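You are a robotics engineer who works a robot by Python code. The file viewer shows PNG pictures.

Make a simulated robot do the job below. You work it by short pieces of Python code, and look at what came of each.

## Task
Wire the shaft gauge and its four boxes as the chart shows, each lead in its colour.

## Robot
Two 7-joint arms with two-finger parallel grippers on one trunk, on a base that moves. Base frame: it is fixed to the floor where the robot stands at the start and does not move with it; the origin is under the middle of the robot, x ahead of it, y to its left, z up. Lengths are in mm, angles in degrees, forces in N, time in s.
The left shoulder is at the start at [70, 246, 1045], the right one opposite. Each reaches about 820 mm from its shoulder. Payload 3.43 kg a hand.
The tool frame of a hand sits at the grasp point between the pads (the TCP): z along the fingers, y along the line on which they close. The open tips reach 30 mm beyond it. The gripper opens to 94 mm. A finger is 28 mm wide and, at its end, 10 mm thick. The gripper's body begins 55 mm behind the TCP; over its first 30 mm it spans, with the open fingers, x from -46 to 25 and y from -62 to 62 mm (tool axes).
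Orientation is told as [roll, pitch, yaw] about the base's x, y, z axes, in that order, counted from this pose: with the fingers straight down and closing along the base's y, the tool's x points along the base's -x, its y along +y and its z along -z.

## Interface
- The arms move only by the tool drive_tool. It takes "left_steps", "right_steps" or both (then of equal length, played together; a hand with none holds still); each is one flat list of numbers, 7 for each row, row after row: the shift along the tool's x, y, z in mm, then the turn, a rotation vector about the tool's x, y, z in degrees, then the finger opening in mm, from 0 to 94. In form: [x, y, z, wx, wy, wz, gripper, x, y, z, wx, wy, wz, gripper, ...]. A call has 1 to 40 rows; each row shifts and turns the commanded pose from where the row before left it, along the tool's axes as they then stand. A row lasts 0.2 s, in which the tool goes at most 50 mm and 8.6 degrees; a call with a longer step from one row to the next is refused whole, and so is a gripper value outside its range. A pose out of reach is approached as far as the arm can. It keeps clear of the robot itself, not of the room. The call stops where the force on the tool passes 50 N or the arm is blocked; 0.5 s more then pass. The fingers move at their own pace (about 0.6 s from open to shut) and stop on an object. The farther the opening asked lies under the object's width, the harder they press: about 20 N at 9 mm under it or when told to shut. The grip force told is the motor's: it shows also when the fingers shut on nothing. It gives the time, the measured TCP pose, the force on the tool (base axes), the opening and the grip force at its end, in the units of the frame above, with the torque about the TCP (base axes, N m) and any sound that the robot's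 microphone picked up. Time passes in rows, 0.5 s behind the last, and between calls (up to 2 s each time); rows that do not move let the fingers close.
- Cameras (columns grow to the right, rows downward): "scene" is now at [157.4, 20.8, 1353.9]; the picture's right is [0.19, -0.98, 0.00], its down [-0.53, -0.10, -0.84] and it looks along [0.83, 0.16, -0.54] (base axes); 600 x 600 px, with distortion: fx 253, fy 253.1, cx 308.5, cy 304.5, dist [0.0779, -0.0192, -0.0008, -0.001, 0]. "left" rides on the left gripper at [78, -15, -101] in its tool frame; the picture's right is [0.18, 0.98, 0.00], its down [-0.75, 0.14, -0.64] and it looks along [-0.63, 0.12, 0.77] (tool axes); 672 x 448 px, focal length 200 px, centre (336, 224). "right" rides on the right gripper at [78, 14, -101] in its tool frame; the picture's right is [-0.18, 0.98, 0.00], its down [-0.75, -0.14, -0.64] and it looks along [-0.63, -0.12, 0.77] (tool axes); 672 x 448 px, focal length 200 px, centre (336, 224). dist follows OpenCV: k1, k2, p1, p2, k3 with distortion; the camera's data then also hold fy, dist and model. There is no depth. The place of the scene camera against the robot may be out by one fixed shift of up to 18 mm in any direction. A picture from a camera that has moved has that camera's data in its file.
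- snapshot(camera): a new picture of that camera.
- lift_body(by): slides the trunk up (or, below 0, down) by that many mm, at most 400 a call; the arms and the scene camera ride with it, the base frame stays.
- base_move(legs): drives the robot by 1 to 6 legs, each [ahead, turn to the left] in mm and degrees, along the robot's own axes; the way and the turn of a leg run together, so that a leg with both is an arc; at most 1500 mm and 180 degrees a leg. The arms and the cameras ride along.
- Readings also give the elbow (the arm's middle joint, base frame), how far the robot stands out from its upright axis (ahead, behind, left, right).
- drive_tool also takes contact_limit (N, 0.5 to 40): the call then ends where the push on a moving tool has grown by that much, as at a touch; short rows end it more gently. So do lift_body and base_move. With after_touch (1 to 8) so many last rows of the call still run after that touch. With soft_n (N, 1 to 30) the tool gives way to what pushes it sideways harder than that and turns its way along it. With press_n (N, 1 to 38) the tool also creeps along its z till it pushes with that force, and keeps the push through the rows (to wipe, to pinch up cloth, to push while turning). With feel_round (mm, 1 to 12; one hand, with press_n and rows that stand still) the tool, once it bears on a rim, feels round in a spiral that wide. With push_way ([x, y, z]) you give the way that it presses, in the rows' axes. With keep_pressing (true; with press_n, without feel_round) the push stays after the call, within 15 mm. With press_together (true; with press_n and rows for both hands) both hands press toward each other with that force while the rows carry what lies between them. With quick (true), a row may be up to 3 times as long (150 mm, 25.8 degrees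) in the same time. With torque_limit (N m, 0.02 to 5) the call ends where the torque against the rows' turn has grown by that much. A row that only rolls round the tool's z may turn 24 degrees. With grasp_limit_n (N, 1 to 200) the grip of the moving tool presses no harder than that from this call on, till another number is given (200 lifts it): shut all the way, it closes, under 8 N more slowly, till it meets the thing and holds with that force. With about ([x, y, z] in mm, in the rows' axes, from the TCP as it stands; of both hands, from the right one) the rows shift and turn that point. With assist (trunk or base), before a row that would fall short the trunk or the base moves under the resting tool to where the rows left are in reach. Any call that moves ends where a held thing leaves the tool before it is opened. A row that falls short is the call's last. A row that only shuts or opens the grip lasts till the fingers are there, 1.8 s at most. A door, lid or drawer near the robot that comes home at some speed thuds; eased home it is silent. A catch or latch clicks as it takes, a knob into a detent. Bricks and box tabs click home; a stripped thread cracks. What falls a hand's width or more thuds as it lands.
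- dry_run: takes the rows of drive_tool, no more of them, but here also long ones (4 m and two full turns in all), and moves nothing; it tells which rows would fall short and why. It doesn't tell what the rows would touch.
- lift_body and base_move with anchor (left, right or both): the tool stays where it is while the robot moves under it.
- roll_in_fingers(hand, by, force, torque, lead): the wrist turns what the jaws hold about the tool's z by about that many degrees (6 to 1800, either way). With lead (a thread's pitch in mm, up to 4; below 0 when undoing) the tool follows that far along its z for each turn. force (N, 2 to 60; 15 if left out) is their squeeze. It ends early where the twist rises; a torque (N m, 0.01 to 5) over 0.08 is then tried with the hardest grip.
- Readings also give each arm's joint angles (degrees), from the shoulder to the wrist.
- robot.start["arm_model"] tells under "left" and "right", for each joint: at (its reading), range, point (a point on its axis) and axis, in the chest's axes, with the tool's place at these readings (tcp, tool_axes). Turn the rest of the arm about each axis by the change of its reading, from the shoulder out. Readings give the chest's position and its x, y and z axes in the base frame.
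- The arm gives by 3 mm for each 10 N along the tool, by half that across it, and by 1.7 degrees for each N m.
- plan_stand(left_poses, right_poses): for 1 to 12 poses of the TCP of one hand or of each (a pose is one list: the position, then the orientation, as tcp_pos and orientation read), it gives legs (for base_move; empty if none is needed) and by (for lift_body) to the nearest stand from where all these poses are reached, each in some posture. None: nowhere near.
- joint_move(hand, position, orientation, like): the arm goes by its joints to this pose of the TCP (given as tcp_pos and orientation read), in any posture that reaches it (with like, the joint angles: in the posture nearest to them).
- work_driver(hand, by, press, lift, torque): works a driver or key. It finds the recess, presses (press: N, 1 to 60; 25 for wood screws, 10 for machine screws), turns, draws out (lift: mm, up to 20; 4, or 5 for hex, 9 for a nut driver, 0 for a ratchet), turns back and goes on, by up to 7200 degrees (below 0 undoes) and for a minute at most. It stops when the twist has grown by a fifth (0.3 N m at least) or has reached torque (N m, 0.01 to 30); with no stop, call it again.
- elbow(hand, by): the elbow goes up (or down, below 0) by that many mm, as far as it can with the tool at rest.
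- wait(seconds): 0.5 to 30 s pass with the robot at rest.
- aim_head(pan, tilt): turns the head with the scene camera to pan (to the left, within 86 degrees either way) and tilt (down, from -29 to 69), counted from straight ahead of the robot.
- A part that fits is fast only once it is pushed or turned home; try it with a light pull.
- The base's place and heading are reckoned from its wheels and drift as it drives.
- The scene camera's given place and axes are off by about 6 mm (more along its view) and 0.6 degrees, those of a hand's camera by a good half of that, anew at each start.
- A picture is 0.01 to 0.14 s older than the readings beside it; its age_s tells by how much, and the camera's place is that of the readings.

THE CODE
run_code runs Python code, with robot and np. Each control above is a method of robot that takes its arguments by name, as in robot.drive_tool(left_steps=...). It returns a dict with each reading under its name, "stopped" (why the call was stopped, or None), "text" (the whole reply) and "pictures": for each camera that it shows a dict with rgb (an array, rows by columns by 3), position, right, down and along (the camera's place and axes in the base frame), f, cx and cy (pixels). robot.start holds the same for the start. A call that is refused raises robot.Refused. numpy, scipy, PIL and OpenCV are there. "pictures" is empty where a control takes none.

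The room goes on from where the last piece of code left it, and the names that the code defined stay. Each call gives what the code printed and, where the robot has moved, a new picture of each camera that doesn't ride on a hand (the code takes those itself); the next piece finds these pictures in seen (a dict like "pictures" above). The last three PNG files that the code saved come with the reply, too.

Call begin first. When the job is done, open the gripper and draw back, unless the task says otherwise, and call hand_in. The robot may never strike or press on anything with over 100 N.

Request:
begin()

```text
The code runs in /workdir/runs/start0.
time_s: 0.0
left_tcp_pos: [395.5, 405.8, 1311.2]
left_orientation: [-0.2, -0.1, 0.1]
left_contact_force: [0.0, 0.0, 0.3]
left_moment: [0.03, 0.0, 0.0]
left_opening: 94.0
left_grasp_force: 0.2
left_joint angles: [169.6, 0.2, -33.6, 54.3, 75.8, -158.8, 39.2]
left_elbow: [148.5, 263.4, 1323.7]
right_tcp_pos: [357.4, -27.1, 1266.1]
right_orientation: [0.0, 0.0, 0.0]
right_contact_force: [0.6, -0.5, -0.5]
right_moment: [0.01, -0.02, -0.02]
right_opening: 94.1
right_grasp_force: 0.1
right_joint angles: [169.6, 4.9, 51.0, 69.2, 40.5, -137.6, 98.9]
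right_elbow: [141.3, -249.7, 1326.0]
trunk travel left (down, up): [-625.0, 215.0]
robot x, y, heading: [-1.4, -1.3, -0.4]
stands out: [454.0, 272.0, 468.0, 326.0]
chest position: [-0.5, 0.3, 1044.3]
chest axes: [[1.0, 0.0, -0.0001], [0.0, 1.0, -0.0001], [0.0001, 0.0001, 1.0]]
head pan, tilt: [10.9, 32.8]
at 0 s; pictures: scene
```

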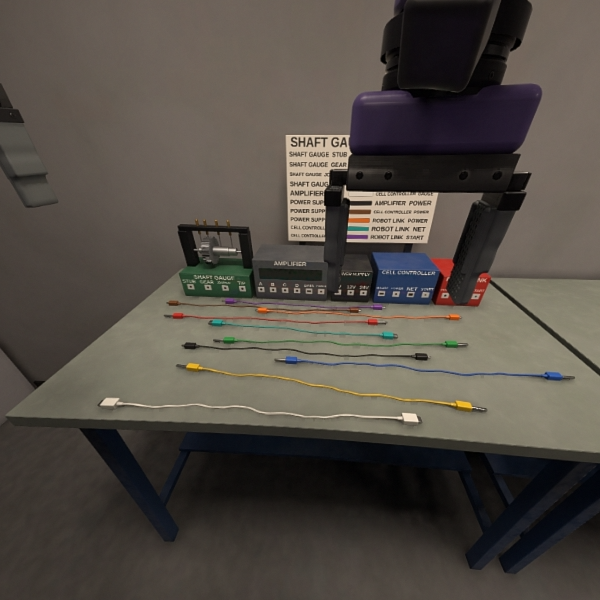

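```python
import numpy as np, cv2, time
from PIL import Image
s=robot.start
for k,v in s.items():
    if k not in('pictures','text'): print(k,v)
print({k:(v if k!='rgb' else v.shape) for k,v in s['pictures']['scene'].items()})
for c in ['left','right']:
    r=robot.snapshot(camera=c)
    p=r['pictures'][c]
    print({k:(v if k!='rgb' else v.shape) for k,v in p.items()})
    Image.fromarray(p['rgb']).save(c+'.png')
print(r['text'])
```

```text
stopped None
time_s 0.0
left_tcp_pos [395.5, 405.8, 1311.2]
left_orientation [-0.2, -0.1, 0.1]
left_contact_force [0.0, 0.0, 0.3]
left_moment [0.03, 0.0, 0.0]
left_opening 94.0
left_grasp_force 0.2
left_joint angles [169.6, 0.2, -33.6, 54.3, 75.8, -158.8, 39.2]
left_elbow [148.5, 263.4, 1323.7]
right_tcp_pos [357.4, -27.1, 1266.1]
right_orientation [0.0, 0.0, 0.0]
right_contact_force [0.6, -0.5, -0.5]
right_moment [0.01, -0.02, -0.02]
right_opening 94.1
right_grasp_force 0.1
right_joint angles [169.6, 4.9, 51.0, 69.2, 40.5, -137.6, 98.9]
right_elbow [141.3, -249.7, 1326.0]
trunk travel left (down, up) [-625.0, 215.0]
robot x, y, heading [-1.4, -1.3, -0.4]
stands out [454.0, 272.0, 468.0, 326.0]
chest position [-0.5, 0.3, 1044.3]
chest axes [[1.0, 0.0, -0.0001], [0.0, 1.0, -0.0001], [0.0001, 0.0001, 1.0]]
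head pan, tilt [10.9, 32.8]
arm_model {'left': {'at': [169.6, 0.24, -33.59, 54.33, 75.77, -158.81, 39.21], 'range': [[-66.0, 170.0], [-23.0, 147.0], [-147.0, 147.0], [2.0, 144.0], [-164.0, 164.0], [-164.0, 164.0], [-172.0, 172.0]], 'point': [[69.9, 177.0, 0.1], [69.9, 246.2, 0.1], [85.6, 246.5, 85.5], [146.4, 263.8, 280.4], [219.1, 302.7, 354.8], [394.3, 405.4, 457.1], [394.4, 405.4, 402.1]], 'axis': [[0.0, -1.0, -0.0001], [-0.9836, 0.0, 0.1804], [-0.1804, -0.0041, -0.9836], [-0.5448, 0.833, 0.0965], [-0.7705, -0.4519, -0.4496], [-0.5472, -0.6713, 0.4999], [-0.0012, 0.0007, 1.0]], 'slides': [False, False, False, False, False, False, False], 'tcp': [394.6, 405.3, 267.1], 'tool_axes': [[-1.0, -0.0013, -0.0012], [-0.0013, 1.0, -0.0007], [0.0012, -0.0007, -1.0]]}, 'right': {'at': [169.6, 4.91, 51.04, 69.16, 40.52, -137.63, 98.95], 'range': [[-66.0, 170.0], [-23.0, 147.0], [-147.0, 147.0], [2.0, 144.0], [-164.0, 164.0], [-164.0, 164.0], [-172.0, 172.0]], 'point': [[69.9, -177.2, 0.1], [69.9, -246.4, 0.1], [85.5, -253.8, 85.2], [140.6, -248.2, 282.4], [208.9, -184.6, 342.6], [357.4, -26.8, 411.7], [357.4, -26.8, 356.7]], 'axis': [[0.0, -1.0, -0.0001], [0.9836, 0.0, -0.1804], [0.1798, -0.0858, 0.98], [-0.7552, 0.6264, 0.1934], [0.6531, 0.6936, 0.304], [0.8555, 0.1347, -0.5], [0.0002, 0.0001, -1.0]], 'slides': [False, False, False, False, False, False, False], 'tcp': [357.5, -26.8, 221.7], 'tool_axes': [[-1.0, 0.0, -0.0002], [0.0, 1.0, 0.0001], [0.0002, 0.0001, -1.0]]}}
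{'position': array([ 157.4,   20.8, 1353.9]), 'right': array([ 1.895e-01, -9.819e-01,  1.000e-04]), 'down': array([-0.5316, -0.1026, -0.8408]), 'along': array([ 0.8255,  0.1593, -0.5414]), 'f': 253.0, 'cx': 308.5, 'cy': 304.5, 'fy': 253.1, 'dist': array([ 0.0779, -0.0192, -0.0008, -0.001 ,  0.    ]), 'model': 'radial', 'age_s': 0.098, 'rgb': (600, 600, 3)}
{'position': array([ 316.3,  391.1, 1415.4]), 'right': array([-0.1852,  0.9827, -0.0023]), 'down': array([0.7522, 0.1433, 0.6432]), 'along': array([ 0.6324,  0.1175, -0.7657]), 'f': 199.6, 'cx': 336.0, 'cy': 224.0, 'age_s': 0.101, 'rgb': (448, 672, 3)}
{'position': array([ 280. ,  -10.2, 1367.8]), 'right': array([ 0.183 ,  0.9831, -0.002 ]), 'down': array([ 0.7537, -0.139 ,  0.6424]), 'along': array([ 0.6313, -0.1191, -0.7664]), 'f': 199.6, 'cx': 336.0, 'cy': 224.0, 'age_s': 0.11, 'rgb': (448, 672, 3)}
taken
at 0 s; pictures: left.png, right.png
```

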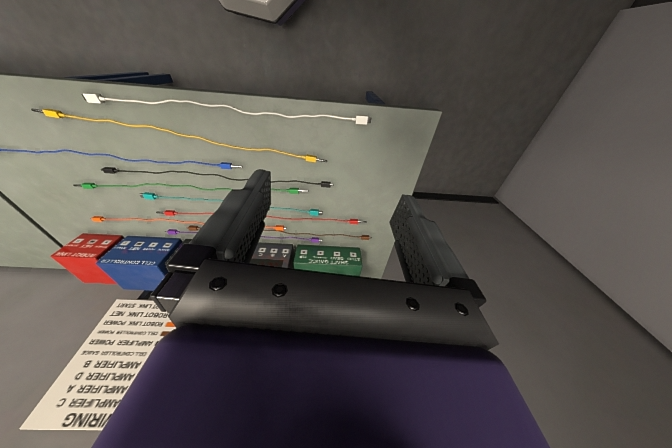

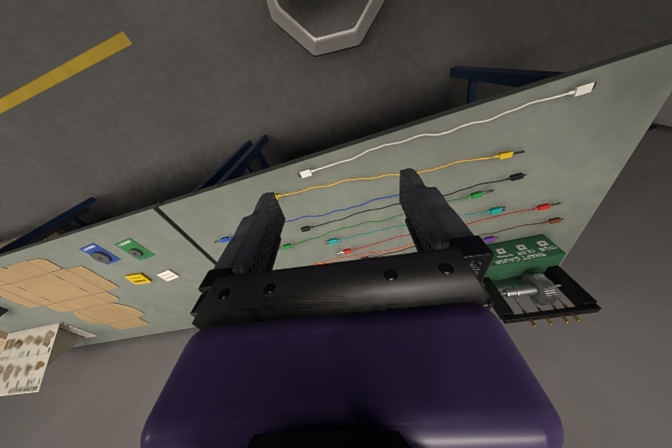

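```python
from scipy.spatial.transform import Rotation as Rot, Slerp
from scipy.optimize import least_squares
np.set_printoptions(precision=2,suppress=True,linewidth=160)
R0=np.diag([-1.,1,-1])
def o2R(o): return Rot.from_euler('xyz',o,degrees=True).as_matrix()@R0
def R2o(R): return Rot.from_matrix(R@R0.T).as_euler('xyz',degrees=True)
ST={}
def upd(r):
    for k,v in r.items():
        if k not in('pictures',): ST[k]=v
    return r
upd(robot.start)
def pose(h): return np.array(ST[h+'_tcp_pos'],float),o2R(ST[h+'_orientation'])
def brief(r=None):
    r=r or ST
    print('t',r.get('time_s'),'stopped',r.get('stopped'))
    for h in('left','right'):
        if h+'_tcp_pos' in r: print(' ',h,r[h+'_tcp_pos'],r[h+'_orientation'],'F',r[h+'_contact_force'],'M',r.get(h+'_moment'),'op',r[h+'_opening'],'g',r[h+'_grasp_force'],'q',r.get(h+'_joint angles'))
GR={'left':94,'right':94}
def rows_to(p0,Ra,p1,Rb,g,step=40,astep=7.5,n=None):
    d=np.linalg.norm(p1-p0); rv=Rot.from_matrix(Ra.T@Rb).as_rotvec(); a=np.degrees(np.linalg.norm(rv))
    if n is None: n=max(1,int(np.ceil(d/step)),int(np.ceil(a/astep)))
    rows=[];R=Ra.copy()
    for i in range(n):
        rows.append(list(R.T@((p1-p0)/n))+list(np.degrees(rv)/n)+[g])
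        R=R@Rot.from_rotvec(rv/n).as_matrix()
    return rows
def flat(rows): return [float(x) for r in rows for x in r]
r=robot.dry_run(right_steps=flat(rows_to(*pose('right'),np.array([360,-330,1266.]),R0,94)))
print(r)
r=upd(robot.drive_tool(right_steps=flat(rows_to(*pose('right'),np.array([360,-330,1266.]),R0,94))))
print(r['text']); print(r.keys(), r['pictures'].keys())
```

```text
{'stopped': None, 'text': 'right hand would fall short: row 6, 7, 8 (row 6: joint 1, 6 at its end (1 is at the shoulder); short by 10.0 mm and 0.0 degrees; another posture of the arm reaches the last pose; with assist the robot looks for a place from which the rows are in reach)', 'right hand would fall short': 'row 6, 7, 8 (row 6: joint 1, 6 at its end (1 is at the shoulder); short by 10.0 mm and 0.0 degrees; another posture of the arm reaches the last pose; with assist the robot looks for a place from which the rows are in reach)', 'pictures': {}}
time_s: 1.8
left_tcp_pos: [395.8, 406.3, 1310.9]
left_orientation: [-0.2, -0.1, 0.1]
left_contact_force: [-0.3, 0.3, -0.1]
left_moment: [0.0, -0.02, 0.0]
left_opening: 94.0
left_grasp_force: 0.0
left_joint angles: [169.6, 0.3, -33.5, 54.2, 75.9, -159.0, 39.4]
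left_elbow: [148.5, 263.4, 1323.7]
right_tcp_pos: [360.4, -246.6, 1266.2]
right_orientation: [0.1, 0.0, 0.0]
right_contact_force: [-0.3, 0.0, -0.3]
right_moment: [0.0, -0.01, 0.02]
right_opening: 94.1
right_grasp_force: 0.1
right_joint angles: [169.7, 39.5, 53.8, 84.4, 38.9, -164.1, 113.7]
right_elbow: [127.5, -414.0, 1277.6]
right hand out of reach, approached as far as the arm can: row 6 (row 6: joint 1, 6 at its end (1 is at the shoulder); short by 11.0 mm and 0.0 degrees)
right joints allow a turn about the tool's z of: [60.0, -280.0]
trunk travel left (down, up): [-625.0, 215.0]
robot x, y, heading: [-1.4, -1.3, -0.4]
stands out: [454.0, 272.0, 468.0, 491.0]
chest position: [-0.4, 0.6, 1044.0]
chest axes: [[1.0, 0.0, -0.0002], [0.0, 1.0, -0.0005], [0.0002, 0.0005, 1.0]]
head pan, tilt: [10.9, 32.8]
dict_keys(['stopped', 'text', 'time_s', 'left_tcp_pos', 'left_orientation', 'left_contact_force', 'left_moment', 'left_opening', 'left_grasp_force', 'left_joint angles', 'left_elbow', 'right_tcp_pos', 'right_orientation', 'right_contact_force', 'right_moment', 'right_opening', 'right_grasp_force', 'right_joint angles', 'right_elbow', 'right hand out of reach, approached as far as the arm can', "right joints allow a turn about the tool's z of", 'trunk travel left (down, up)', 'robot x, y, heading', 'stands out', 'chest position', 'chest axes', 'head pan, tilt', 'pictures']) dict_keys([])
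at 2 s; pictures: scene
```

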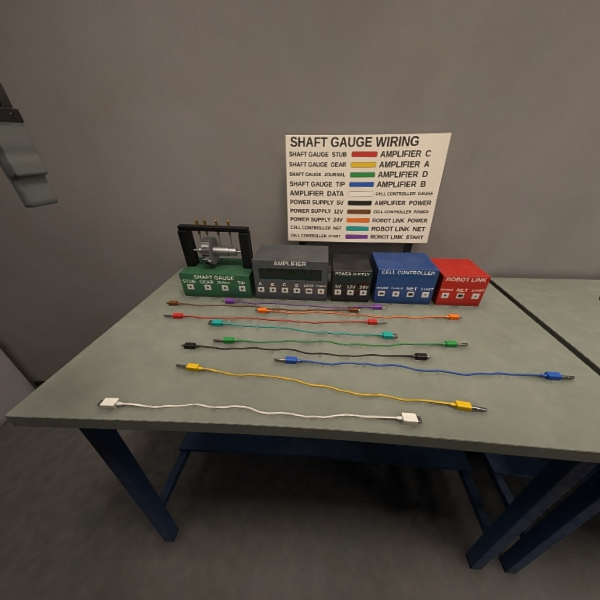

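```python
def crop(img,box,s,name):
    x0,y0,x1,y1=box
    im=Image.fromarray(img).crop(box).resize((int((x1-x0)*s),int((y1-y0)*s)),Image.LANCZOS); im.save(name)
S0=seen['scene']
crop(S0['rgb'],(275,125,460,250),6,'a.png')
crop(S0['rgb'],(160,210,500,330),4,'b.png')
crop(S0['rgb'],(80,280,600,440),3,'c.png')
```

```text
at 2 s; pictures: a.png, b.png, c.png
```

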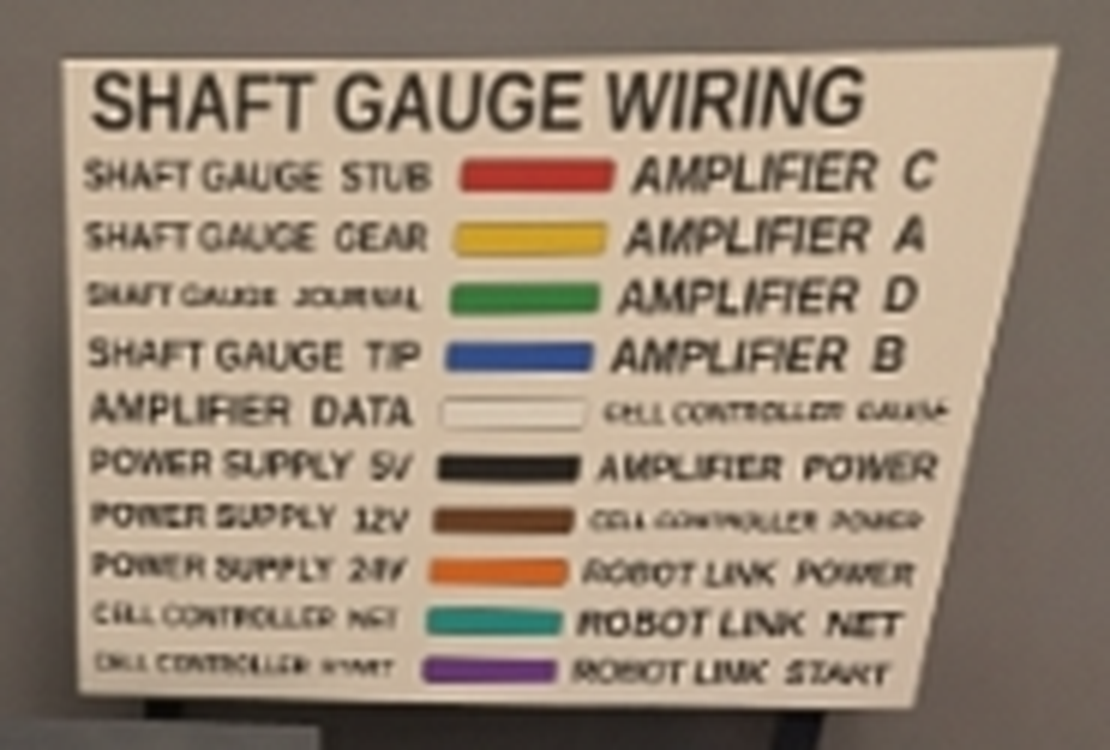

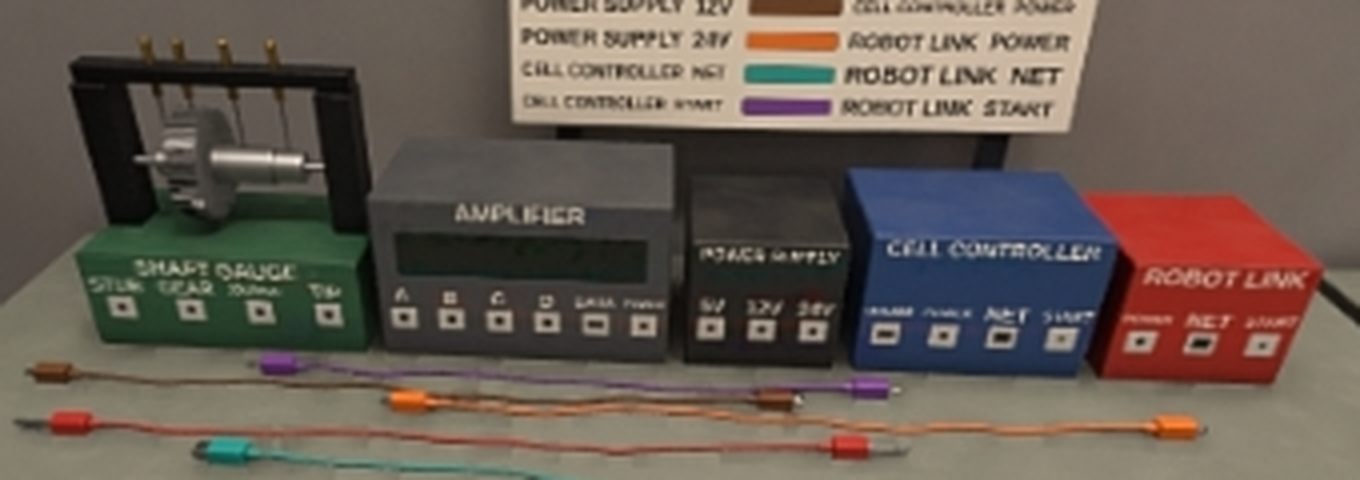

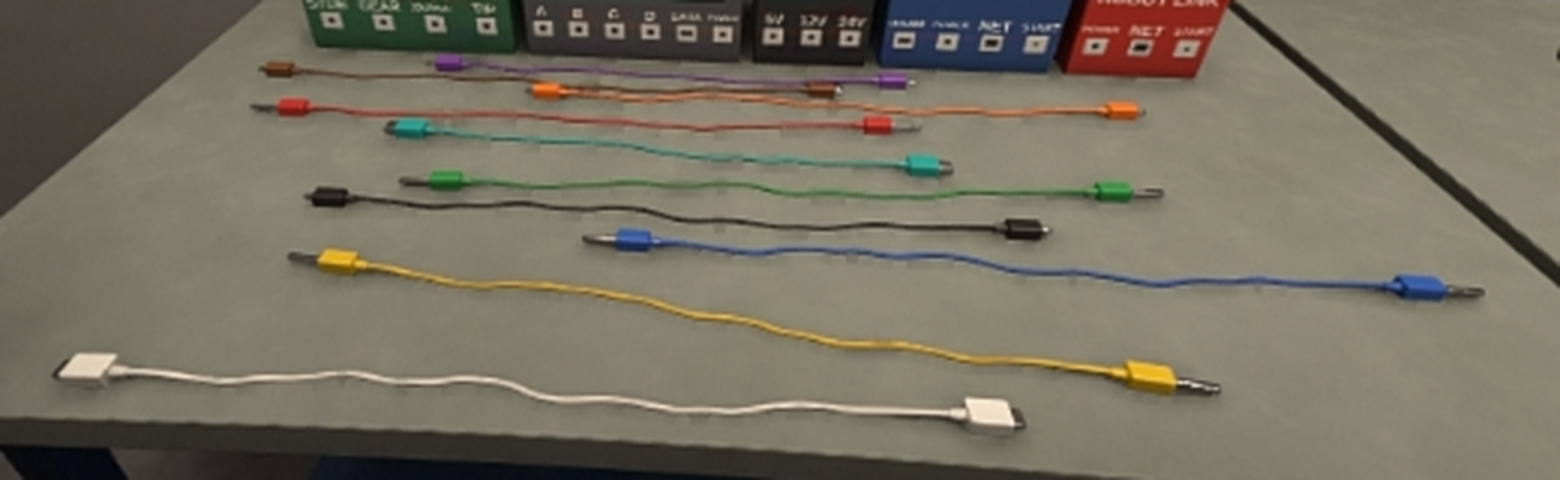

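```python
def ray(c,uv):
    uv=np.atleast_2d(np.array(uv,float))
    if 'dist' in c and c.get('dist') is not None:
        K=np.array([[c['f'],0,c['cx']],[0,c.get('fy',c['f']),c['cy']],[0,0,1]])
        n=cv2.undistortPoints(uv.reshape(-1,1,2),K,np.array(c['dist'])).reshape(-1,2)
    else: n=(uv-[c['cx'],c['cy']])/c['f']
    d=n[:,:1]*c['right']+n[:,1:]*c['down']+c['along']
    return d/np.linalg.norm(d,axis=1,keepdims=True)
def proj(c,P):
    P=np.atleast_2d(np.array(P,float))-c['position']
    Q=np.stack([P@c['right'],P@c['down'],P@c['along']],1)
    if 'dist' in c and c.get('dist') is not None:
        K=np.array([[c['f'],0,c['cx']],[0,c.get('fy',c['f']),c['cy']],[0,0,1]])
        return cv2.projectPoints(Q,np.zeros(3),np.zeros(3),K,np.array(c['dist']))[0].reshape(-1,2)
    return Q[:,:2]/Q[:,2:]*c['f']+[c['cx'],c['cy']]
def tri(obs):
    A=np.zeros((3,3));b=np.zeros(3)
    for c,uv in obs:
        d=ray(c,uv)[0];M=np.eye(3)-np.outer(d,d);A+=M;b+=M@c['position']
    P=np.linalg.solve(A,b)
    return P,[float(np.round(np.linalg.norm(proj(c,P)[0]-uv),1)) for c,uv in obs]
def onz(c,uv,z):
    d=ray(c,uv); return c['position']+d*((z-c['position'][2])/d[:,2:3])
def snap(c):
    r=robot.snapshot(camera=c); return r['pictures'][c]
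L0=snap('left')
print(tri([(S0,(110,403)),(L0,(362,120))]))
print(tri([(S0,(410,417)),(L0,(91,98))]))
print(tri([(S0,(464,405)),(L0,(52,114))]))
print(tri([(S0,(193,367)),(L0,(312,159))]))
print(tri([(S0,(178,316)),(L0,(354,221))]))
print(tri([(S0,(453,317)),(L0,(97,218))]))
print(tri([(S0,(190.5,286.7)),(L0,(353,254))]))
print(tri([(S0,(475.5,296.5)),(L0,(77,241))]))
```

```text
(array([414.6 , 469.83, 905.  ]), [1.8, 1.3])
(array([ 479.35, -109.25,  918.26]), [0.5, 0.4])
(array([ 530.56, -215.36,  915.44]), [0.6, 0.6])
(array([528.46, 366.19, 904.82]), [1.2, 1.0])
(array([707.73, 524.26, 906.36]), [1.4, 1.2])
(array([ 836.24, -275.3 ,  920.85]), [1.2, 1.2])
(array([824.79, 547.46, 942.05]), [1.4, 1.3])
(array([ 922.2 , -351.33,  949.88]), [1.8, 2.1])
at 2 s; pictures: none, as the robot has not moved
```

```python
AM=robot.start['arm_model']
def rodr(a,t):
    K=np.array([[0,-a[2],a[1]],[a[2],0,-a[0]],[-a[1],a[0],0]]); return np.eye(3)+np.sin(t)*K+(1-np.cos(t))*K@K
MD={}
for h in AM:
    m=AM[h]; ax=np.array(m['axis']); ax/=np.linalg.norm(ax,axis=1,keepdims=True)
    U,_,Vt=np.linalg.svd(np.array(m['tool_axes']).T)
    MD[h]=dict(at=np.array(m['at']),rng=np.array(m['range']),pt=np.array(m['point']),ax=ax,tcp=np.array(m['tcp']),R=U@Vt)
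def fk(h,q,full=False):
    m=MD[h];R=np.eye(3);t=np.zeros(3);pts=[];axs=[]
    for i in range(7):
        pts.append(R@m['pt'][i]+t);axs.append(R@m['ax'][i])
        Ri=rodr(m['ax'][i],np.radians(q[i]-m['at'][i]))
        t=t+R@(m['pt'][i]-Ri@m['pt'][i]);R=R@Ri
    p=R@m['tcp']+t
    if full: return p,R@m['R'],np.array(pts),np.array(axs)
    return p,R@m['R']
def chest(): return np.array(ST['chest position']),np.array(ST['chest axes']).T
for h in AM:
    p,R=fk(h,ST[h+'_joint angles']);cp,cR=chest()
    print(h,cR@p+cp,R2o(cR@R),ST[h+'_tcp_pos'])
def ik(h,p,R,q0,it=60,marg=4,null=0.0):
    m=MD[h];q=np.array(q0,float);lo=m['rng'][:,0]+marg;hi=m['rng'][:,1]-marg;mid=(lo+hi)/2
    for k in range(it):
        pp,RR,pts,axs=fk(h,q,True)
        e=np.r_[(p-pp)/300,Rot.from_matrix(R@RR.T).as_rotvec()]
        if np.linalg.norm(e)<2e-4 and (null==0 or k>it-10): break
        J=np.vstack([np.cross(axs,pp-pts).T/300,axs.T])
        w=np.ones(7)
        for _ in range(3):
            Jw=J*w; dq=w*(Jw.T@np.linalg.solve(Jw@Jw.T+1e-4*np.eye(6),e))
            bad=((q<=lo+1e-6)&(dq<0))|((q>=hi-1e-6)&(dq>0))
            if not bad.any(): break
            w[bad]=0
        if null and k<it-10:
            N=np.eye(7)-np.linalg.pinv(J)@J; u=(q-mid)/((hi-lo)/2); dq=dq-null*N@(u**5)
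        s=np.max(np.abs(dq)); 
        if s>0.4: dq*=0.4/s
        q=np.clip(q+np.degrees(dq),lo,hi)
    pp,RR=fk(h,q); return q,np.linalg.norm(p-pp),np.degrees(Rot.from_matrix(R@RR.T).magnitude())
for h in AM:
    p,R,pts,axs=fk(h,np.array([0,0,0,0,0,0,0.]),True);print(h,p);print(R);print(pts);print(axs)
# table corners
for uv in [(5,416),(600,455),(300,426),(181,268),(492,279),(600,364)]:
    print(uv,onz(S0,uv,905))
```

```text
left [ 394.29  405.92 1311.26] [-0.07 -0.1   0.02] [395.8, 406.3, 1310.9]
right [ 359.91 -245.05 1264.83] [ 0.11  0.05 -0.  ] [360.4, -246.6, 1266.2]
left [  69.9   246.22 -813.9 ]
[[-1. -0.  0.]
 [-0.  1. -0.]
 [-0. -0. -1.]]
[[  69.9   177.      0.1 ]
 [  69.9   246.2     0.11]
 [  69.87  246.15  -86.72]
 [  40.26  246.26 -289.46]
 [  69.86  246.24 -396.5 ]
 [  69.85  246.18 -623.9 ]
 [  69.85  246.23 -678.9 ]]
[[ 0.   -1.   -0.  ]
 [ 1.    0.    0.  ]
 [-0.   -0.    1.  ]
 [ 0.    1.    0.  ]
 [-0.   -0.    1.  ]
 [ 0.   -0.87  0.5 ]
 [-0.    0.    1.  ]]
right [  70.04 -246.41 -813.88]
[[-1. -0.  0.]
 [-0.  1. -0.]
 [-0. -0. -1.]]
[[  69.9  -177.2     0.1 ]
 [  69.9  -246.4     0.09]
 [  69.92 -246.35  -86.75]
 [  40.29 -246.31 -289.42]
 [  69.98 -246.42 -396.44]
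 [  69.94 -246.4  -623.88]
 [  69.94 -246.39 -678.88]]
[[ 0.   -1.   -0.  ]
 [-1.   -0.   -0.  ]
 [ 0.   -0.   -1.  ]
 [ 0.    1.   -0.  ]
 [ 0.    0.   -1.  ]
 [ 0.   -0.87 -0.5 ]
 [ 0.   -0.   -1.  ]]
(5, 416) [[357.1  633.88 905.  ]]
(600, 455) [[ 483.56 -403.89  905.  ]]
(300, 426) [[428.74  89.46 905.  ]]
(181, 268) [[1012.82  719.03  905.  ]]
(492, 279) [[1143.26 -486.81  905.  ]]
(600, 364) [[ 720.19 -550.71  905.  ]]
at 2 s; pictures: none, as the robot has not moved
```

```python
r=upd(robot.lift_body(by=120)); brief(r); print(r['chest position'])
r=upd(robot.aim_head(pan=5,tilt=69))
R1=snap('right'); Image.fromarray(R1['rgb']).save('a.png')
for z in (0,200,400,800): print(z,onz(R1,(322,55),z))
```

```text
t 3.9 stopped None
  left [396.3, 407.5, 1430.5] [-0.2, 0.0, 0.1] F [0.3, 0.7, -0.3] M [-0.02, -0.02, -0.01] op 94.0 g 0.0 q [169.6, 0.6, -33.2, 54.0, 76.0, -159.5, 40.1]
  right [361.0, -245.5, 1384.6] [0.0, 0.0, 0.0] F [0.1, -0.3, -0.6] M [-0.02, 0.04, 0.0] op 94.1 g 0.2 q [169.7, 39.3, 53.9, 84.2, 39.3, -164.6, 114.2]
[1.3, 0.0, 1164.4]
0 [[ 261.63 -307.25    0.  ]]
200 [[ 264.45 -296.77  200.  ]]
400 [[ 267.27 -286.29  400.  ]]
800 [[ 272.91 -265.32  800.  ]]
at 5 s; pictures: scene, a.png
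```

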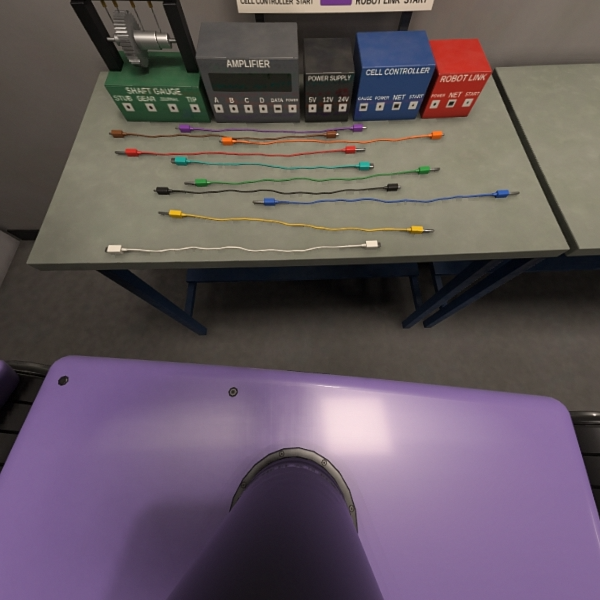

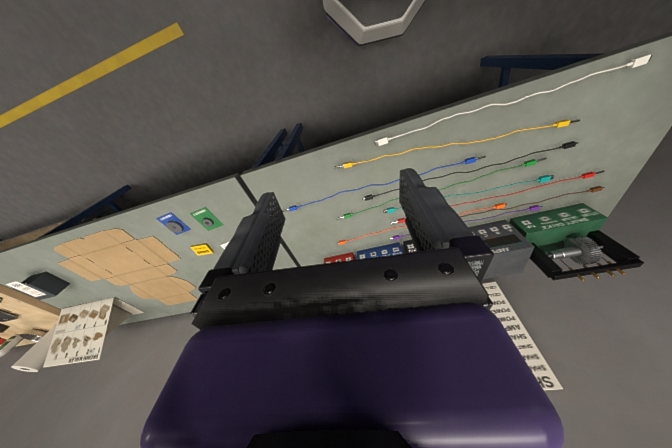

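```python
S1=seen['scene']
pl0={'white':[(110,403),(410,417)],'yellow':[(193,367),(464,405)],'blue':[(291,360),(553,376)],'black':[(190,346),(421,356)],'green':[(229,340),(451,344)],'teal':[(217,323),(388,335)],'red':[(178,316),(373,322)],'orange':[(263,310),(453,317)],'brown':[(173,303),(354,310)],'purple':[(230,301),(378,307)]}
sk0=[(190.5,286.7),(208,287.3),(225.2,288),(242.3,288.7),(261,289.3),(273,289.8),(285,290.2),(296.7,290.6),(309,291.2),(321,291.6),(338,292.2),(350.5,292.6),(363,293),(381.3,293.5),(396,294),(410.5,294.5),(425.3,295),(445,295.5),(460,296),(475.5,296.5)]
print(tri([(S0,(110,403)),(S1,(114,248.5))]),tri([(S0,(410,417)),(S1,(372.5,244))]),tri([(S0,sk0[0]),(S1,(129,106))]),tri([(S0,sk0[-1]),(S1,(467,103))]))
a=np.radians(6.6);RT=np.array([[np.cos(a),-np.sin(a),0],[np.sin(a),np.cos(a),0],[0,0,1]])
PT={k:onz(S0,v,911)@RT for k,v in pl0.items()}
for k,v in PT.items(): print(k,v[0],v[1],np.linalg.norm(v[0]-v[1]))
SK=onz(S0,sk0,945)@RT; print(SK)
print(onz(S0,[(5,416),(300,426),(600,455)],905)@RT)
```

```text
(array([440.21, 521.58, 853.42]), [0.5, 0.4]) (array([ 486.79, -115.11,  899.81]), [2.7, 1.9]) (array([812.64, 540.9 , 945.55]), [0.3, 0.4]) (array([ 902.17, -344.93,  951.89]), [1.5, 1.6])
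white [459.36 414.5  911.  ] [ 467.81 -165.81  911.  ] 580.3683271663247
yellow [558.71 299.51 911.  ] [ 504.39 -276.63  911.  ] 578.6915317578104
blue [595.2  78.  911. ] [ 598.5  -495.13  911.  ] 573.1439801834487
black [627.04 339.54 911.  ] [ 634.5 -234.9  911. ] 574.496080496195
green [655.89 250.17 911.  ] [ 685.5  -322.53  911.  ] 573.4626994132678
teal [725.94 309.17 911.  ] [ 708.3  -171.18  911.  ] 480.6809422140388
red [751.54 434.9  911.  ] [ 764.45 -139.25  911.  ] 574.2948733323445
orange [801.49 193.57 911.  ] [ 808.14 -374.44  911.  ] 568.0548655729373
brown [819.48 485.99 911.  ] [823.01 -89.2  911.  ] 575.2043139260901
purple [845.27 312.34 911.  ] [ 845.9  -165.83  911.  ] 478.16993367111365
[[ 869.04  444.8   945.  ]
 [ 869.9   387.53  945.  ]
 [ 869.97  330.74  945.  ]
 [ 869.95  274.22  945.  ]
 [ 870.95  212.68  945.  ]
 [ 870.79  173.06  945.  ]
 [ 871.25  133.64  945.  ]
 [ 871.6    95.31  945.  ]
 [ 870.76   55.08  945.  ]
 [ 871.11   16.17  945.  ]
 [ 871.32  -38.55  945.  ]
 [ 871.7   -78.41  945.  ]
 [ 872.04 -117.93  945.  ]
 [ 873.01 -175.15  945.  ]
 [ 873.11 -220.36  945.  ]
 [ 873.12 -264.3   945.  ]
 [ 873.16 -308.47  945.  ]
 [ 874.19 -366.52  945.  ]
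 [ 874.19 -409.66  945.  ]
 [ 874.27 -453.51  945.  ]]
[[ 427.59  588.64  905.  ]
 [ 436.19   39.59  905.  ]
 [ 433.93 -456.79  905.  ]]
at 5 s; pictures: none, as the robot has not moved
```

```python
Z0={}
for h in AM:
    p,R,pts,axs=fk(h,np.zeros(7),True); Z0[h]=dict(p=p,R=R,pts=pts,axs=np.round(axs*1e3)/1e3/np.linalg.norm(np.round(axs*1e3)/1e3,axis=1,keepdims=True))
def rots(a,t):
    K=np.array([[0,-a[2],a[1]],[a[2],0,-a[0]],[-a[1],a[0],0]]);t=np.asarray(t)[...,None,None]
    return np.eye(3)+np.sin(t)*K+(1-np.cos(t))*(K@K)
def ang_about(a,u,v):
    u=u-(u@a)[...,None]*a;v=v-(v@a)[...,None]*a
    return np.arctan2(np.cross(u,v)@a,(u*v).sum(-1))
def dec3(Rm,a1,a2,a3):
    v=Rm@a3; c=v@a1
    A=(a1@a2)*(a2@a3);B=a1@a3-A;C=a1@np.cross(a2,a3);rr=np.hypot(B,C);ph=np.arctan2(C,B)
    x=(c-A)/rr;ok=np.abs(x)<=1;d=np.arccos(np.clip(x,-1,1));out=[]
    for s in(1,-1):
        t2=ph+s*d;R2=rots(a2,t2);t1=ang_about(a1,R2@a3,v)
        R3=np.swapaxes(rots(a1,t1)@R2,-1,-2)@Rm
        t3=ang_about(a3,np.broadcast_to(a2,v.shape),R3@a2)
        out.append(np.stack([t1,t2,t3],-1))
    return out,ok
PSI=np.radians(np.arange(-180,180,4.))
def aik(h,p,R,psi=PSI):
    "all postures (chest frame): q, margin, elbow, psi, branch"
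    z=Z0[h];ax=z['axs'];S=z['pts'][1];E=z['pts'][3];W0=z['pts'][5];Rt=R@z['R'].T
    W=p-Rt@(z['p']-W0);D=np.linalg.norm(W-S)
    u=(S-E);v=(W0-E);u=u-(u@ax[3])*ax[3];v=v-(v@ax[3])*ax[3];lu,lv=np.linalg.norm(u),np.linalg.norm(v)
    c=(lu*lu+lv*lv-D*D)/(2*lu*lv)
    if abs(c)>1: return None
    t0=ang_about(ax[3],v,u);rng=MD[h]['rng'];q4=None
    for s in(1,-1):
        t=(t0+s*np.arccos(c)+np.pi)%(2*np.pi)-np.pi
        if rng[3,0]<np.degrees(t)<rng[3,1] and (q4 is None or t>q4): q4=t
    if q4 is None: return None
    R4=rodr(ax[3],q4);w=E+R4@(W0-E)-S;w/=np.linalg.norm(w);n=(W-S)/D
    e0=(E-S)-((E-S)@w)*w;e0/=np.linalg.norm(e0)
    dn=np.array([0,0,-1.])+n[2]*n;dn/=np.linalg.norm(dn)
    Rb=np.stack([n,dn,np.cross(n,dn)],1)@np.stack([w,e0,np.cross(w,e0)],1).T
    R123=rots(n,psi*(1 if h=='left' else -1))@Rb
    A,oka=dec3(R123,*ax[:3]);B,okb=dec3(np.swapaxes(R123@R4,-1,-2)@Rt,*ax[4:])
    Q=[];br=[]
    for i,a_ in enumerate(A):
        for j,b_ in enumerate(B):
            Q.append(np.degrees(np.c_[a_,np.full(len(psi),q4),b_]));br.append(np.full(len(psi),2*i+j))
    Q=(np.vstack(Q)+180)%360-180;ok=np.tile(oka&okb,4)
    mg=np.minimum(Q-rng[:,0],rng[:,1]-Q).min(1);mg[~ok]=-999
    el=np.tile(S+R123@(E-S),(4,1))
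    return dict(q=Q,mg=mg,el=el,psi=np.tile(np.degrees(psi),4),br=np.concatenate(br),W=W)
def Rg(yaw,th,opt='B'):
    d=np.array([np.cos(np.radians(yaw)),np.sin(np.radians(yaw)),0]);up=np.array([0,0,1.]);s,c=np.sin(np.radians(th)),np.cos(np.radians(th))
    z=s*d-c*up;x=c*d+s*up
    if opt=='A':x=-x
    return np.stack([x,np.cross(z,x),z],1)
for h in AM:
    p,R=fk(h,ST[h+'_joint angles']);o=aik(h,p,R);i=np.argmin(np.abs(o['q']-ST[h+'_joint angles']).sum(1));print(o['q'][i],o['psi'][i],o['br'][i],ST[h+'_joint angles'])
def best(h,p,R,cp):
    o=aik(h,p-cp,R)
    if o is None: return -99,0,0
    mg=np.where(o['el'][:,2]+cp[2]>1010,o['mg'],-99);i=np.argmax(mg);return int(max(mg[i],-99)),int(o['psi'][i]),int(o['br'][i])
for opt,th in(('B',45),('A',30),('A',45)):
  for bx,cz in((130,1164),(160,1250)):
    cp=np.array([bx,0,cz]);print('==',opt,th,bx,cz)
    for h in('left','right'):
        R=Rg(0,th,opt)
        print(h,'sock',[best(h,np.array([850,y,940.])-25*R[:,2],R,cp) for y in(445,270,100,-100,-270,-450)])
        for e,yaw in((0,90),(1,-90)):
            R=Rg(yaw,th,opt);print(h,'end',e,[best(h,PT[k][e]-25*R[:,2],R,cp) for k in PT])
```

```text
[ 169.68    0.72  -32.82   53.89   75.82 -159.54   40.29] -172.0 3 [169.6, 0.6, -33.1, 53.9, 76.1, -159.6, 40.2]
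[ 168.61   39.79   55.61   84.08   41.03 -167.06  117.39] 116.00000000000001 3 [169.7, 39.2, 53.9, 84.1, 39.4, -164.6, 114.2]
== B 45 130 1164
left sock [(69, 100, 2), (59, 96, 2), (48, 88, 2), (8, 84, 2), (-99, 0, 0), (-99, 0, 0)]
left end 0 [(5, -180, 2), (28, 112, 2), (22, 116, 2), (42, 119, 2), (42, 124, 3), (44, 124, 2), (55, 119, 2), (-99, 0, 0), (-99, 0, 0), (-99, 0, 0)]
left end 1 [(28, 64, 2), (21, 76, 2), (-99, 0, 0), (22, 84, 2), (-99, 0, 0), (25, 84, 2), (16, 88, 2), (-99, 0, 0), (-99, 0, 0), (-99, 0, 0)]
right sock [(-99, 0, 0), (-99, 0, 0), (8, 84, 2), (48, 88, 2), (59, 96, 2), (69, 100, 2)]
right end 0 [(-8, 72, 2), (14, 80, 2), (42, 72, 2), (-5, 80, 2), (16, 84, 2), (-99, 0, 0), (-99, 0, 0), (-99, 0, 0), (-99, 0, 0), (-99, 0, 0)]
right end 1 [(24, 112, 2), (19, 108, 2), (37, 104, 2), (41, 128, 2), (49, 128, 2), (28, 116, 2), (-99, 0, 0), (29, 64, 2), (-99, 0, 0), (-99, 0, 0)]
== B 45 160 1250
left sock [(69, 104, 2), (57, 92, 2), (50, 84, 2), (10, 80, 2), (-99, 0, 0), (-99, 0, 0)]
left end 0 [(9, 84, 2), (29, 108, 2), (23, 104, 2), (42, 116, 2), (44, 119, 2), (47, 116, 2), (58, 116, 2), (-99, 0, 0), (18, -180, 2), (-99, 0, 0)]
left end 1 [(31, 40, 2), (21, 64, 2), (-99, 0, 0), (22, 76, 2), (-99, 0, 0), (26, 80, 2), (19, 84, 2), (-99, 0, 0), (-99, 0, 0), (-99, 0, 0)]
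right sock [(-99, 0, 0), (-99, 0, 0), (10, 80, 2), (49, 84, 2), (57, 92, 2), (69, 104, 2)]
right end 0 [(-9, 56, 2), (14, 68, 2), (43, 68, 2), (-5, 72, 2), (16, 76, 2), (-99, 0, 0), (-99, 0, 0), (-99, 0, 0), (-99, 0, 0), (-99, 0, 0)]
right end 1 [(27, 104, 2), (21, 100, 2), (38, 92, 2), (42, 119, 2), (51, 119, 2), (31, 104, 2), (11, 80, 2), (36, 72, 2), (-99, 0, 0), (-99, 0, 0)]
== A 30 130 1164
left sock [(54, 92, 3), (63, 96, 3), (41, 88, 3), (-99, 0, 0), (-99, 0, 0), (-99, 0, 0)]
left end 0 [(4, 76, 0), (24, 96, 2), (33, 108, 2), (40, 104, 2), (50, 116, 2), (53, 116, 2), (61, 116, 2), (14, 48, 2), (-99, 0, 0), (-99, 0, 0)]
left end 1 [(34, 76, 3), (12, 80, 3), (-99, 0, 0), (13, 84, 2), (-99, 0, 0), (16, 88, 2), (-99, 0, 0), (-99, 0, 0), (-99, 0, 0), (-99, 0, 0)]
right sock [(-99, 0, 0), (-99, 0, 0), (-99, 0, 0), (41, 88, 3), (63, 96, 3), (53, 92, 3)]
right end 0 [(-23, 76, 2), (5, 80, 2), (46, 76, 3), (-99, 0, 0), (5, 84, 2), (-99, 0, 0), (-99, 0, 0), (-99, 0, 0), (-99, 0, 0), (-99, 0, 0)]
right end 1 [(17, 92, 2), (14, -180, 2), (38, 92, 2), (46, 112, 2), (56, 116, 2), (39, 108, 2), (23, 88, 2), (33, 72, 2), (-99, 0, 0), (-99, 0, 0)]
== A 30 160 1250
left sock [(60, 100, 3), (66, 100, 3), (44, 88, 3), (-99, 0, 0), (-99, 0, 0), (-99, 0, 0)]
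left end 0 [(6, 48, 0), (24, 84, 2), (35, 96, 2), (38, 92, 2), (48, 104, 2), (57, 108, 2), (66, 108, 2), (26, 84, 2), (21, -180, 2), (-99, 0, 0)]
left end 1 [(34, 64, 3), (12, 68, 3), (-99, 0, 0), (14, 76, 2), (-99, 0, 0), (18, 80, 2), (10, 84, 2), (-99, 0, 0), (-99, 0, 0), (-99, 0, 0)]
right sock [(-99, 0, 0), (-99, 0, 0), (-99, 0, 0), (44, 88, 3), (66, 100, 3), (60, 100, 3)]
right end 0 [(-24, 59, 2), (5, 72, 2), (44, 68, 3), (-99, 0, 0), (7, 76, 2), (-99, 0, 0), (-99, 0, 0), (-99, 0, 0), (-99, 0, 0), (-99, 0, 0)]
right end 1 [(18, 84, 2), (14, 80, 2), (37, -180, 2), (44, 100, 2), (53, 104, 2), (42, 96, 2), (27, 84, 2), (43, 80, 2), (-99, 0, 0), (-99, 0, 0)]
== A 45 130 1164
left sock [(69, 100, 3), (58, 119, 3), (48, 92, 3), (8, 84, 2), (-99, 0, 0), (-99, 0, 0)]
left end 0 [(5, -180, 2), (28, 112, 2), (22, 116, 2), (42, 119, 2), (42, 124, 2), (44, 119, 2), (55, 119, 2), (-99, 0, 0), (-99, 0, 0), (-99, 0, 0)]
left end 1 [(28, 64, 3), (21, 76, 3), (-99, 0, 0), (22, 84, 2), (-99, 0, 0), (25, 84, 2), (16, 88, 2), (-99, 0, 0), (-99, 0, 0), (-99, 0, 0)]
right sock [(-99, 0, 0), (-99, 0, 0), (8, 84, 2), (48, 92, 3), (58, 119, 3), (69, 100, 3)]
right end 0 [(-8, 72, 2), (14, 80, 2), (42, 112, 2), (-5, 80, 2), (16, 84, 2), (-99, 0, 0), (-99, 0, 0), (-99, 0, 0), (-99, 0, 0), (-99, 0, 0)]
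right end 1 [(24, 112, 2), (19, 108, 2), (37, 104, 2), (41, 128, 2), (49, 128, 2), (28, 116, 2), (-99, 0, 0), (29, 64, 2), (-99, 0, 0), (-99, 0, 0)]
== A 45 160 1250
left sock [(65, 128, 3), (57, 116, 2), (49, 92, 2), (10, 80, 2), (-99, 0, 0), (-99, 0, 0)]
left end 0 [(9, -180, 2), (29, 108, 2), (23, 104, 2), (42, 116, 2), (44, 119, 2), (47, 116, 2), (58, 116, 2), (-99, 0, 0), (18, -180, 2), (-99, 0, 0)]
left end 1 [(31, 108, 2), (21, 64, 3), (-99, 0, 0), (22, 76, 2), (-99, 0, 0), (26, 80, 2), (19, 84, 2), (-99, 0, 0), (-99, 0, 0), (-99, 0, 0)]
right sock [(-99, 0, 0), (-99, 0, 0), (10, 80, 2), (49, 92, 2), (57, 116, 2), (67, 124, 3)]
right end 0 [(-9, 56, 2), (14, 68, 2), (43, 68, 3), (-5, 72, 2), (16, 76, 2), (-99, 0, 0), (-99, 0, 0), (-99, 0, 0), (-99, 0, 0), (-99, 0, 0)]
right end 1 [(27, 104, 2), (21, 100, 2), (38, 92, 2), (42, 119, 2), (51, 119, 2), (31, 104, 2), (11, 80, 2), (36, 72, 2), (-99, 0, 0), (-99, 0, 0)]
at 5 s; pictures: none, as the robot has not moved
```

```python
def toch(p,R):
    cp,cR=chest(); return cR.T@(np.array(p,float)-cp),cR.T@R
def pick_q(h,p,R,psi=100,br=None,show=False):
    o=aik(h,*toch(p,R))
    if o is None: return None
    sc=np.minimum(o['mg'],25)-0.15*np.abs(o['psi']-psi)
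    if br is not None: sc=np.where(o['br']==br,sc,-9999)
    i=np.argmax(sc)
    if show: print(h,'q',o['q'][i],'mg',o['mg'][i],'psi',o['psi'][i],'br',o['br'][i])
    return o['q'][i]
def jmove(h,p,R,psi=100,br=None):
    q=pick_q(h,p,R,psi,br,True)
    r=upd(robot.joint_move(hand=h,position=[float(x) for x in p],orientation=[float(x) for x in R2o(R)],like=[float(x) for x in q]))
    return r
for h,sg in(('left',1),('right',-1)):
    for br in range(4): pick_q(h,[520,sg*280,1200],Rg(0,30),br=br,show=True)
    print(ST[h+'_joint angles'])
```

```text
left q [ -36.34  117.77 -118.09  110.02   68.96   95.74   15.47] mg 28.912008114393473 psi 100.0 br 0
left q [ -36.34  117.77 -118.09  110.02  -53.17  -95.74 -106.66] mg 28.912008114393473 psi 100.0 br 1
left q [143.66  62.23  61.91 110.02  68.96  95.74  15.47] mg 26.339387939624885 psi 100.0 br 2
left q [ 143.66   62.23   61.91  110.02  -53.17  -95.74 -106.66] mg 26.339387939624885 psi 100.0 br 3
[169.6, 0.6, -33.1, 53.9, 76.1, -159.6, 40.2]
right q [ -36.54  117.81 -117.84  110.02   68.86   95.83   15.55] mg 29.159357575232377 psi 100.0 br 0
right q [ -36.54  117.81 -117.84  110.02  -53.2   -95.83 -106.51] mg 29.159357575232377 psi 100.0 br 1
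right q [143.46  62.19  62.16 110.02  68.86  95.83  15.55] mg 26.54355094421885 psi 100.0 br 2
right q [ 143.46   62.19   62.16  110.02  -53.2   -95.83 -106.51] mg 26.54355094421885 psi 100.0 br 3
[169.7, 39.2, 53.9, 84.1, 39.4, -164.6, 114.2]
at 5 s; pictures: none, as the robot has not moved
```

```python
for h,sg in(('left',1),('right',-1)):
    try:
        r=jmove(h,[520,sg*300,1220],Rg(0,30),br=2); brief(r)
    except robot.Refused as e: print(e)
print(r['text'])
L=snap('left');Rr=snap('right')
Image.fromarray(L['rgb']).save('a.png');Image.fromarray(Rr['rgb']).save('b.png')
```

```text
left q [142.68  63.88  65.55 107.01  67.25 100.49   9.54] mg 27.317433043668416 psi 96.00000000000001 br 2
t 10.8 stopped None
  left [520.7, 300.3, 1219.3] [-0.2, 29.9, 179.9] F [-0.4, 0.2, 0.8] M [-0.02, 0.02, -0.01] op 94.0 g 0.1 q [144.2, 63.3, 63.7, 106.7, 68.4, 99.6, 9.6]
  right [360.7, -245.6, 1385.0] [0.0, 0.0, 0.0] F [0.8, 0.3, -0.2] M [-0.01, 0.01, -0.02] op 94.1 g 0.1 q [169.7, 39.3, 53.9, 84.2, 39.4, -164.6, 114.2]
right q [142.48  63.87  65.77 107.05  67.16 100.54   9.62] mg 27.51634129583192 psi 96.00000000000001 br 2
t 16.2 stopped None
  left [520.8, 300.0, 1219.3] [-0.2, 29.9, 179.8] F [0.5, 0.0, -0.3] M [-0.01, 0.04, 0.03] op 94.0 g 0.1 q [144.1, 63.4, 63.6, 106.9, 68.3, 99.4, 9.8]
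  right [520.2, -300.5, 1218.0] [0.1, 29.9, 180.0] F [-0.3, -0.4, -0.5] M [0.0, -0.02, -0.03] op 94.1 g 0.1 q [143.8, 63.5, 64.0, 107.0, 68.0, 99.7, 10.0]
time_s: 16.2
left_tcp_pos: [520.8, 300.0, 1219.3]
left_orientation: [-0.2, 29.9, 179.8]
left_contact_force: [0.5, 0.0, -0.3]
left_moment: [-0.01, 0.04, 0.03]
left_opening: 94.0
left_grasp_force: 0.1
left_joint angles: [144.1, 63.4, 63.6, 106.9, 68.3, 99.4, 9.8]
left_elbow: [172.6, 489.1, 1281.5]
right_tcp_pos: [520.2, -300.5, 1218.0]
right_orientation: [0.1, 29.9, 180.0]
right_contact_force: [-0.3, -0.4, -0.5]
right_moment: [0.0, -0.02, -0.03]
right_opening: 94.1
right_grasp_force: 0.1
right_joint angles: [143.8, 63.5, 64.0, 107.0, 68.0, 99.7, 10.0]
right_elbow: [168.9, -494.6, 1280.3]
trunk travel left (down, up): [-745.0, 95.0]
robot x, y, heading: [-1.4, -1.3, -0.4]
stands out: [554.0, 272.0, 568.0, 568.0]
chest position: [0.5, 0.2, 1165.5]
chest axes: [[1.0, 0.0, -0.0001], [0.0, 1.0, -0.0001], [0.0001, 0.0001, 1.0]]
head pan, tilt: [5.0, 68.8]
at 16 s; pictures: scene, a.png, b.png
```

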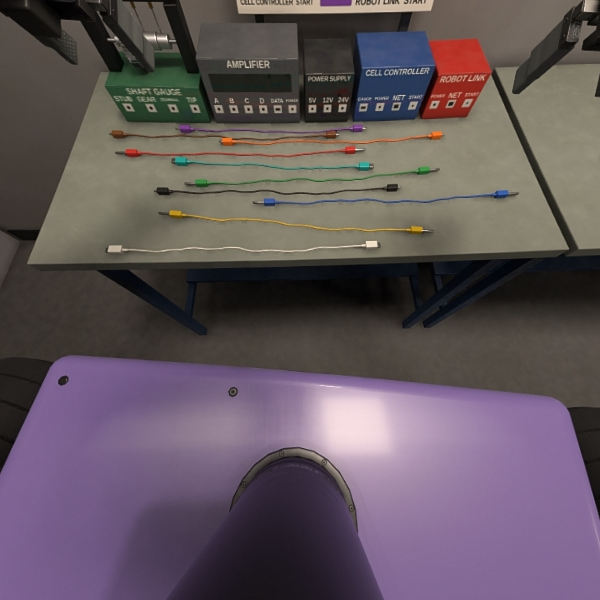

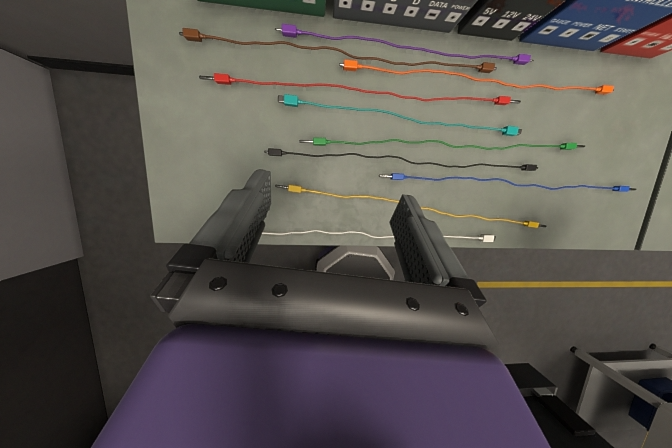

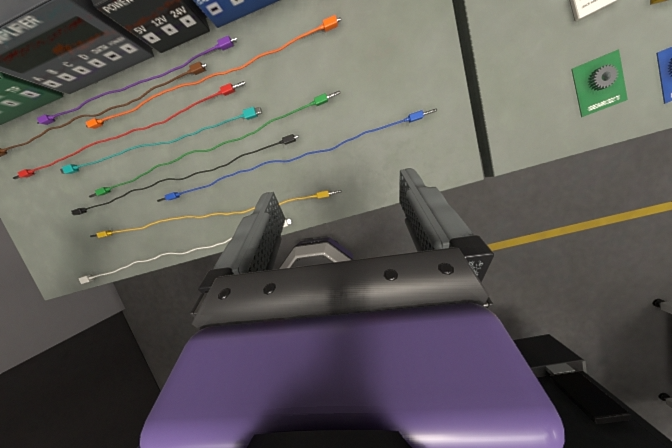

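```python
def move(h,p,R=None,g=None,step=40,astep=7.5,n=None,hold=0,quiet=False,**kw):
    p0,Ra=pose(h)
    if R is None: R=Ra
    if g is not None: GR[h]=g
    rows=rows_to(p0,Ra,np.array(p,float),R,GR[h],step,astep,n)+[[0]*6+[GR[h]]]*hold
    while rows:
        r=upd(robot.drive_tool(**{h+'_steps':flat(rows[:40])},**kw));rows=rows[40:]
        ex=[k for k in r if 'reach' in k or 'sound' in k or 'heard' in k]
        for k in ex: print('!!',k,r[k])
        if r['stopped']: print('!! stopped',r['stopped']);break
    if not quiet: show(h)
    return r
def show(h):
    print(h,np.array(ST[h+'_tcp_pos']),np.array(ST[h+'_orientation']),'F',ST[h+'_contact_force'],'M',ST[h+'_moment'],'op',ST[h+'_opening'],'g',ST[h+'_grasp_force'],'q',np.round(ST[h+'_joint angles']).astype(int))
def save(c,name='a.png',box=None,s=1):
    if box is None: box=(0,0,c['rgb'].shape[1],c['rgb'].shape[0])
    crop(c['rgb'],box,s,name)
r=move('left',[500,150,1150],Rg(-100,60))
L=snap('left');save(L,s=1.5)
```

```text
left [ 500.   150.  1151.2] [-0.1 60.4 80.1] F [0.1, -0.3, 0.6] M [0.01, 0.0, 0.03] op 94.0 g 0.1 q [110  59  78  94 133  84 -98]
at 20 s; pictures: scene, a.png
```

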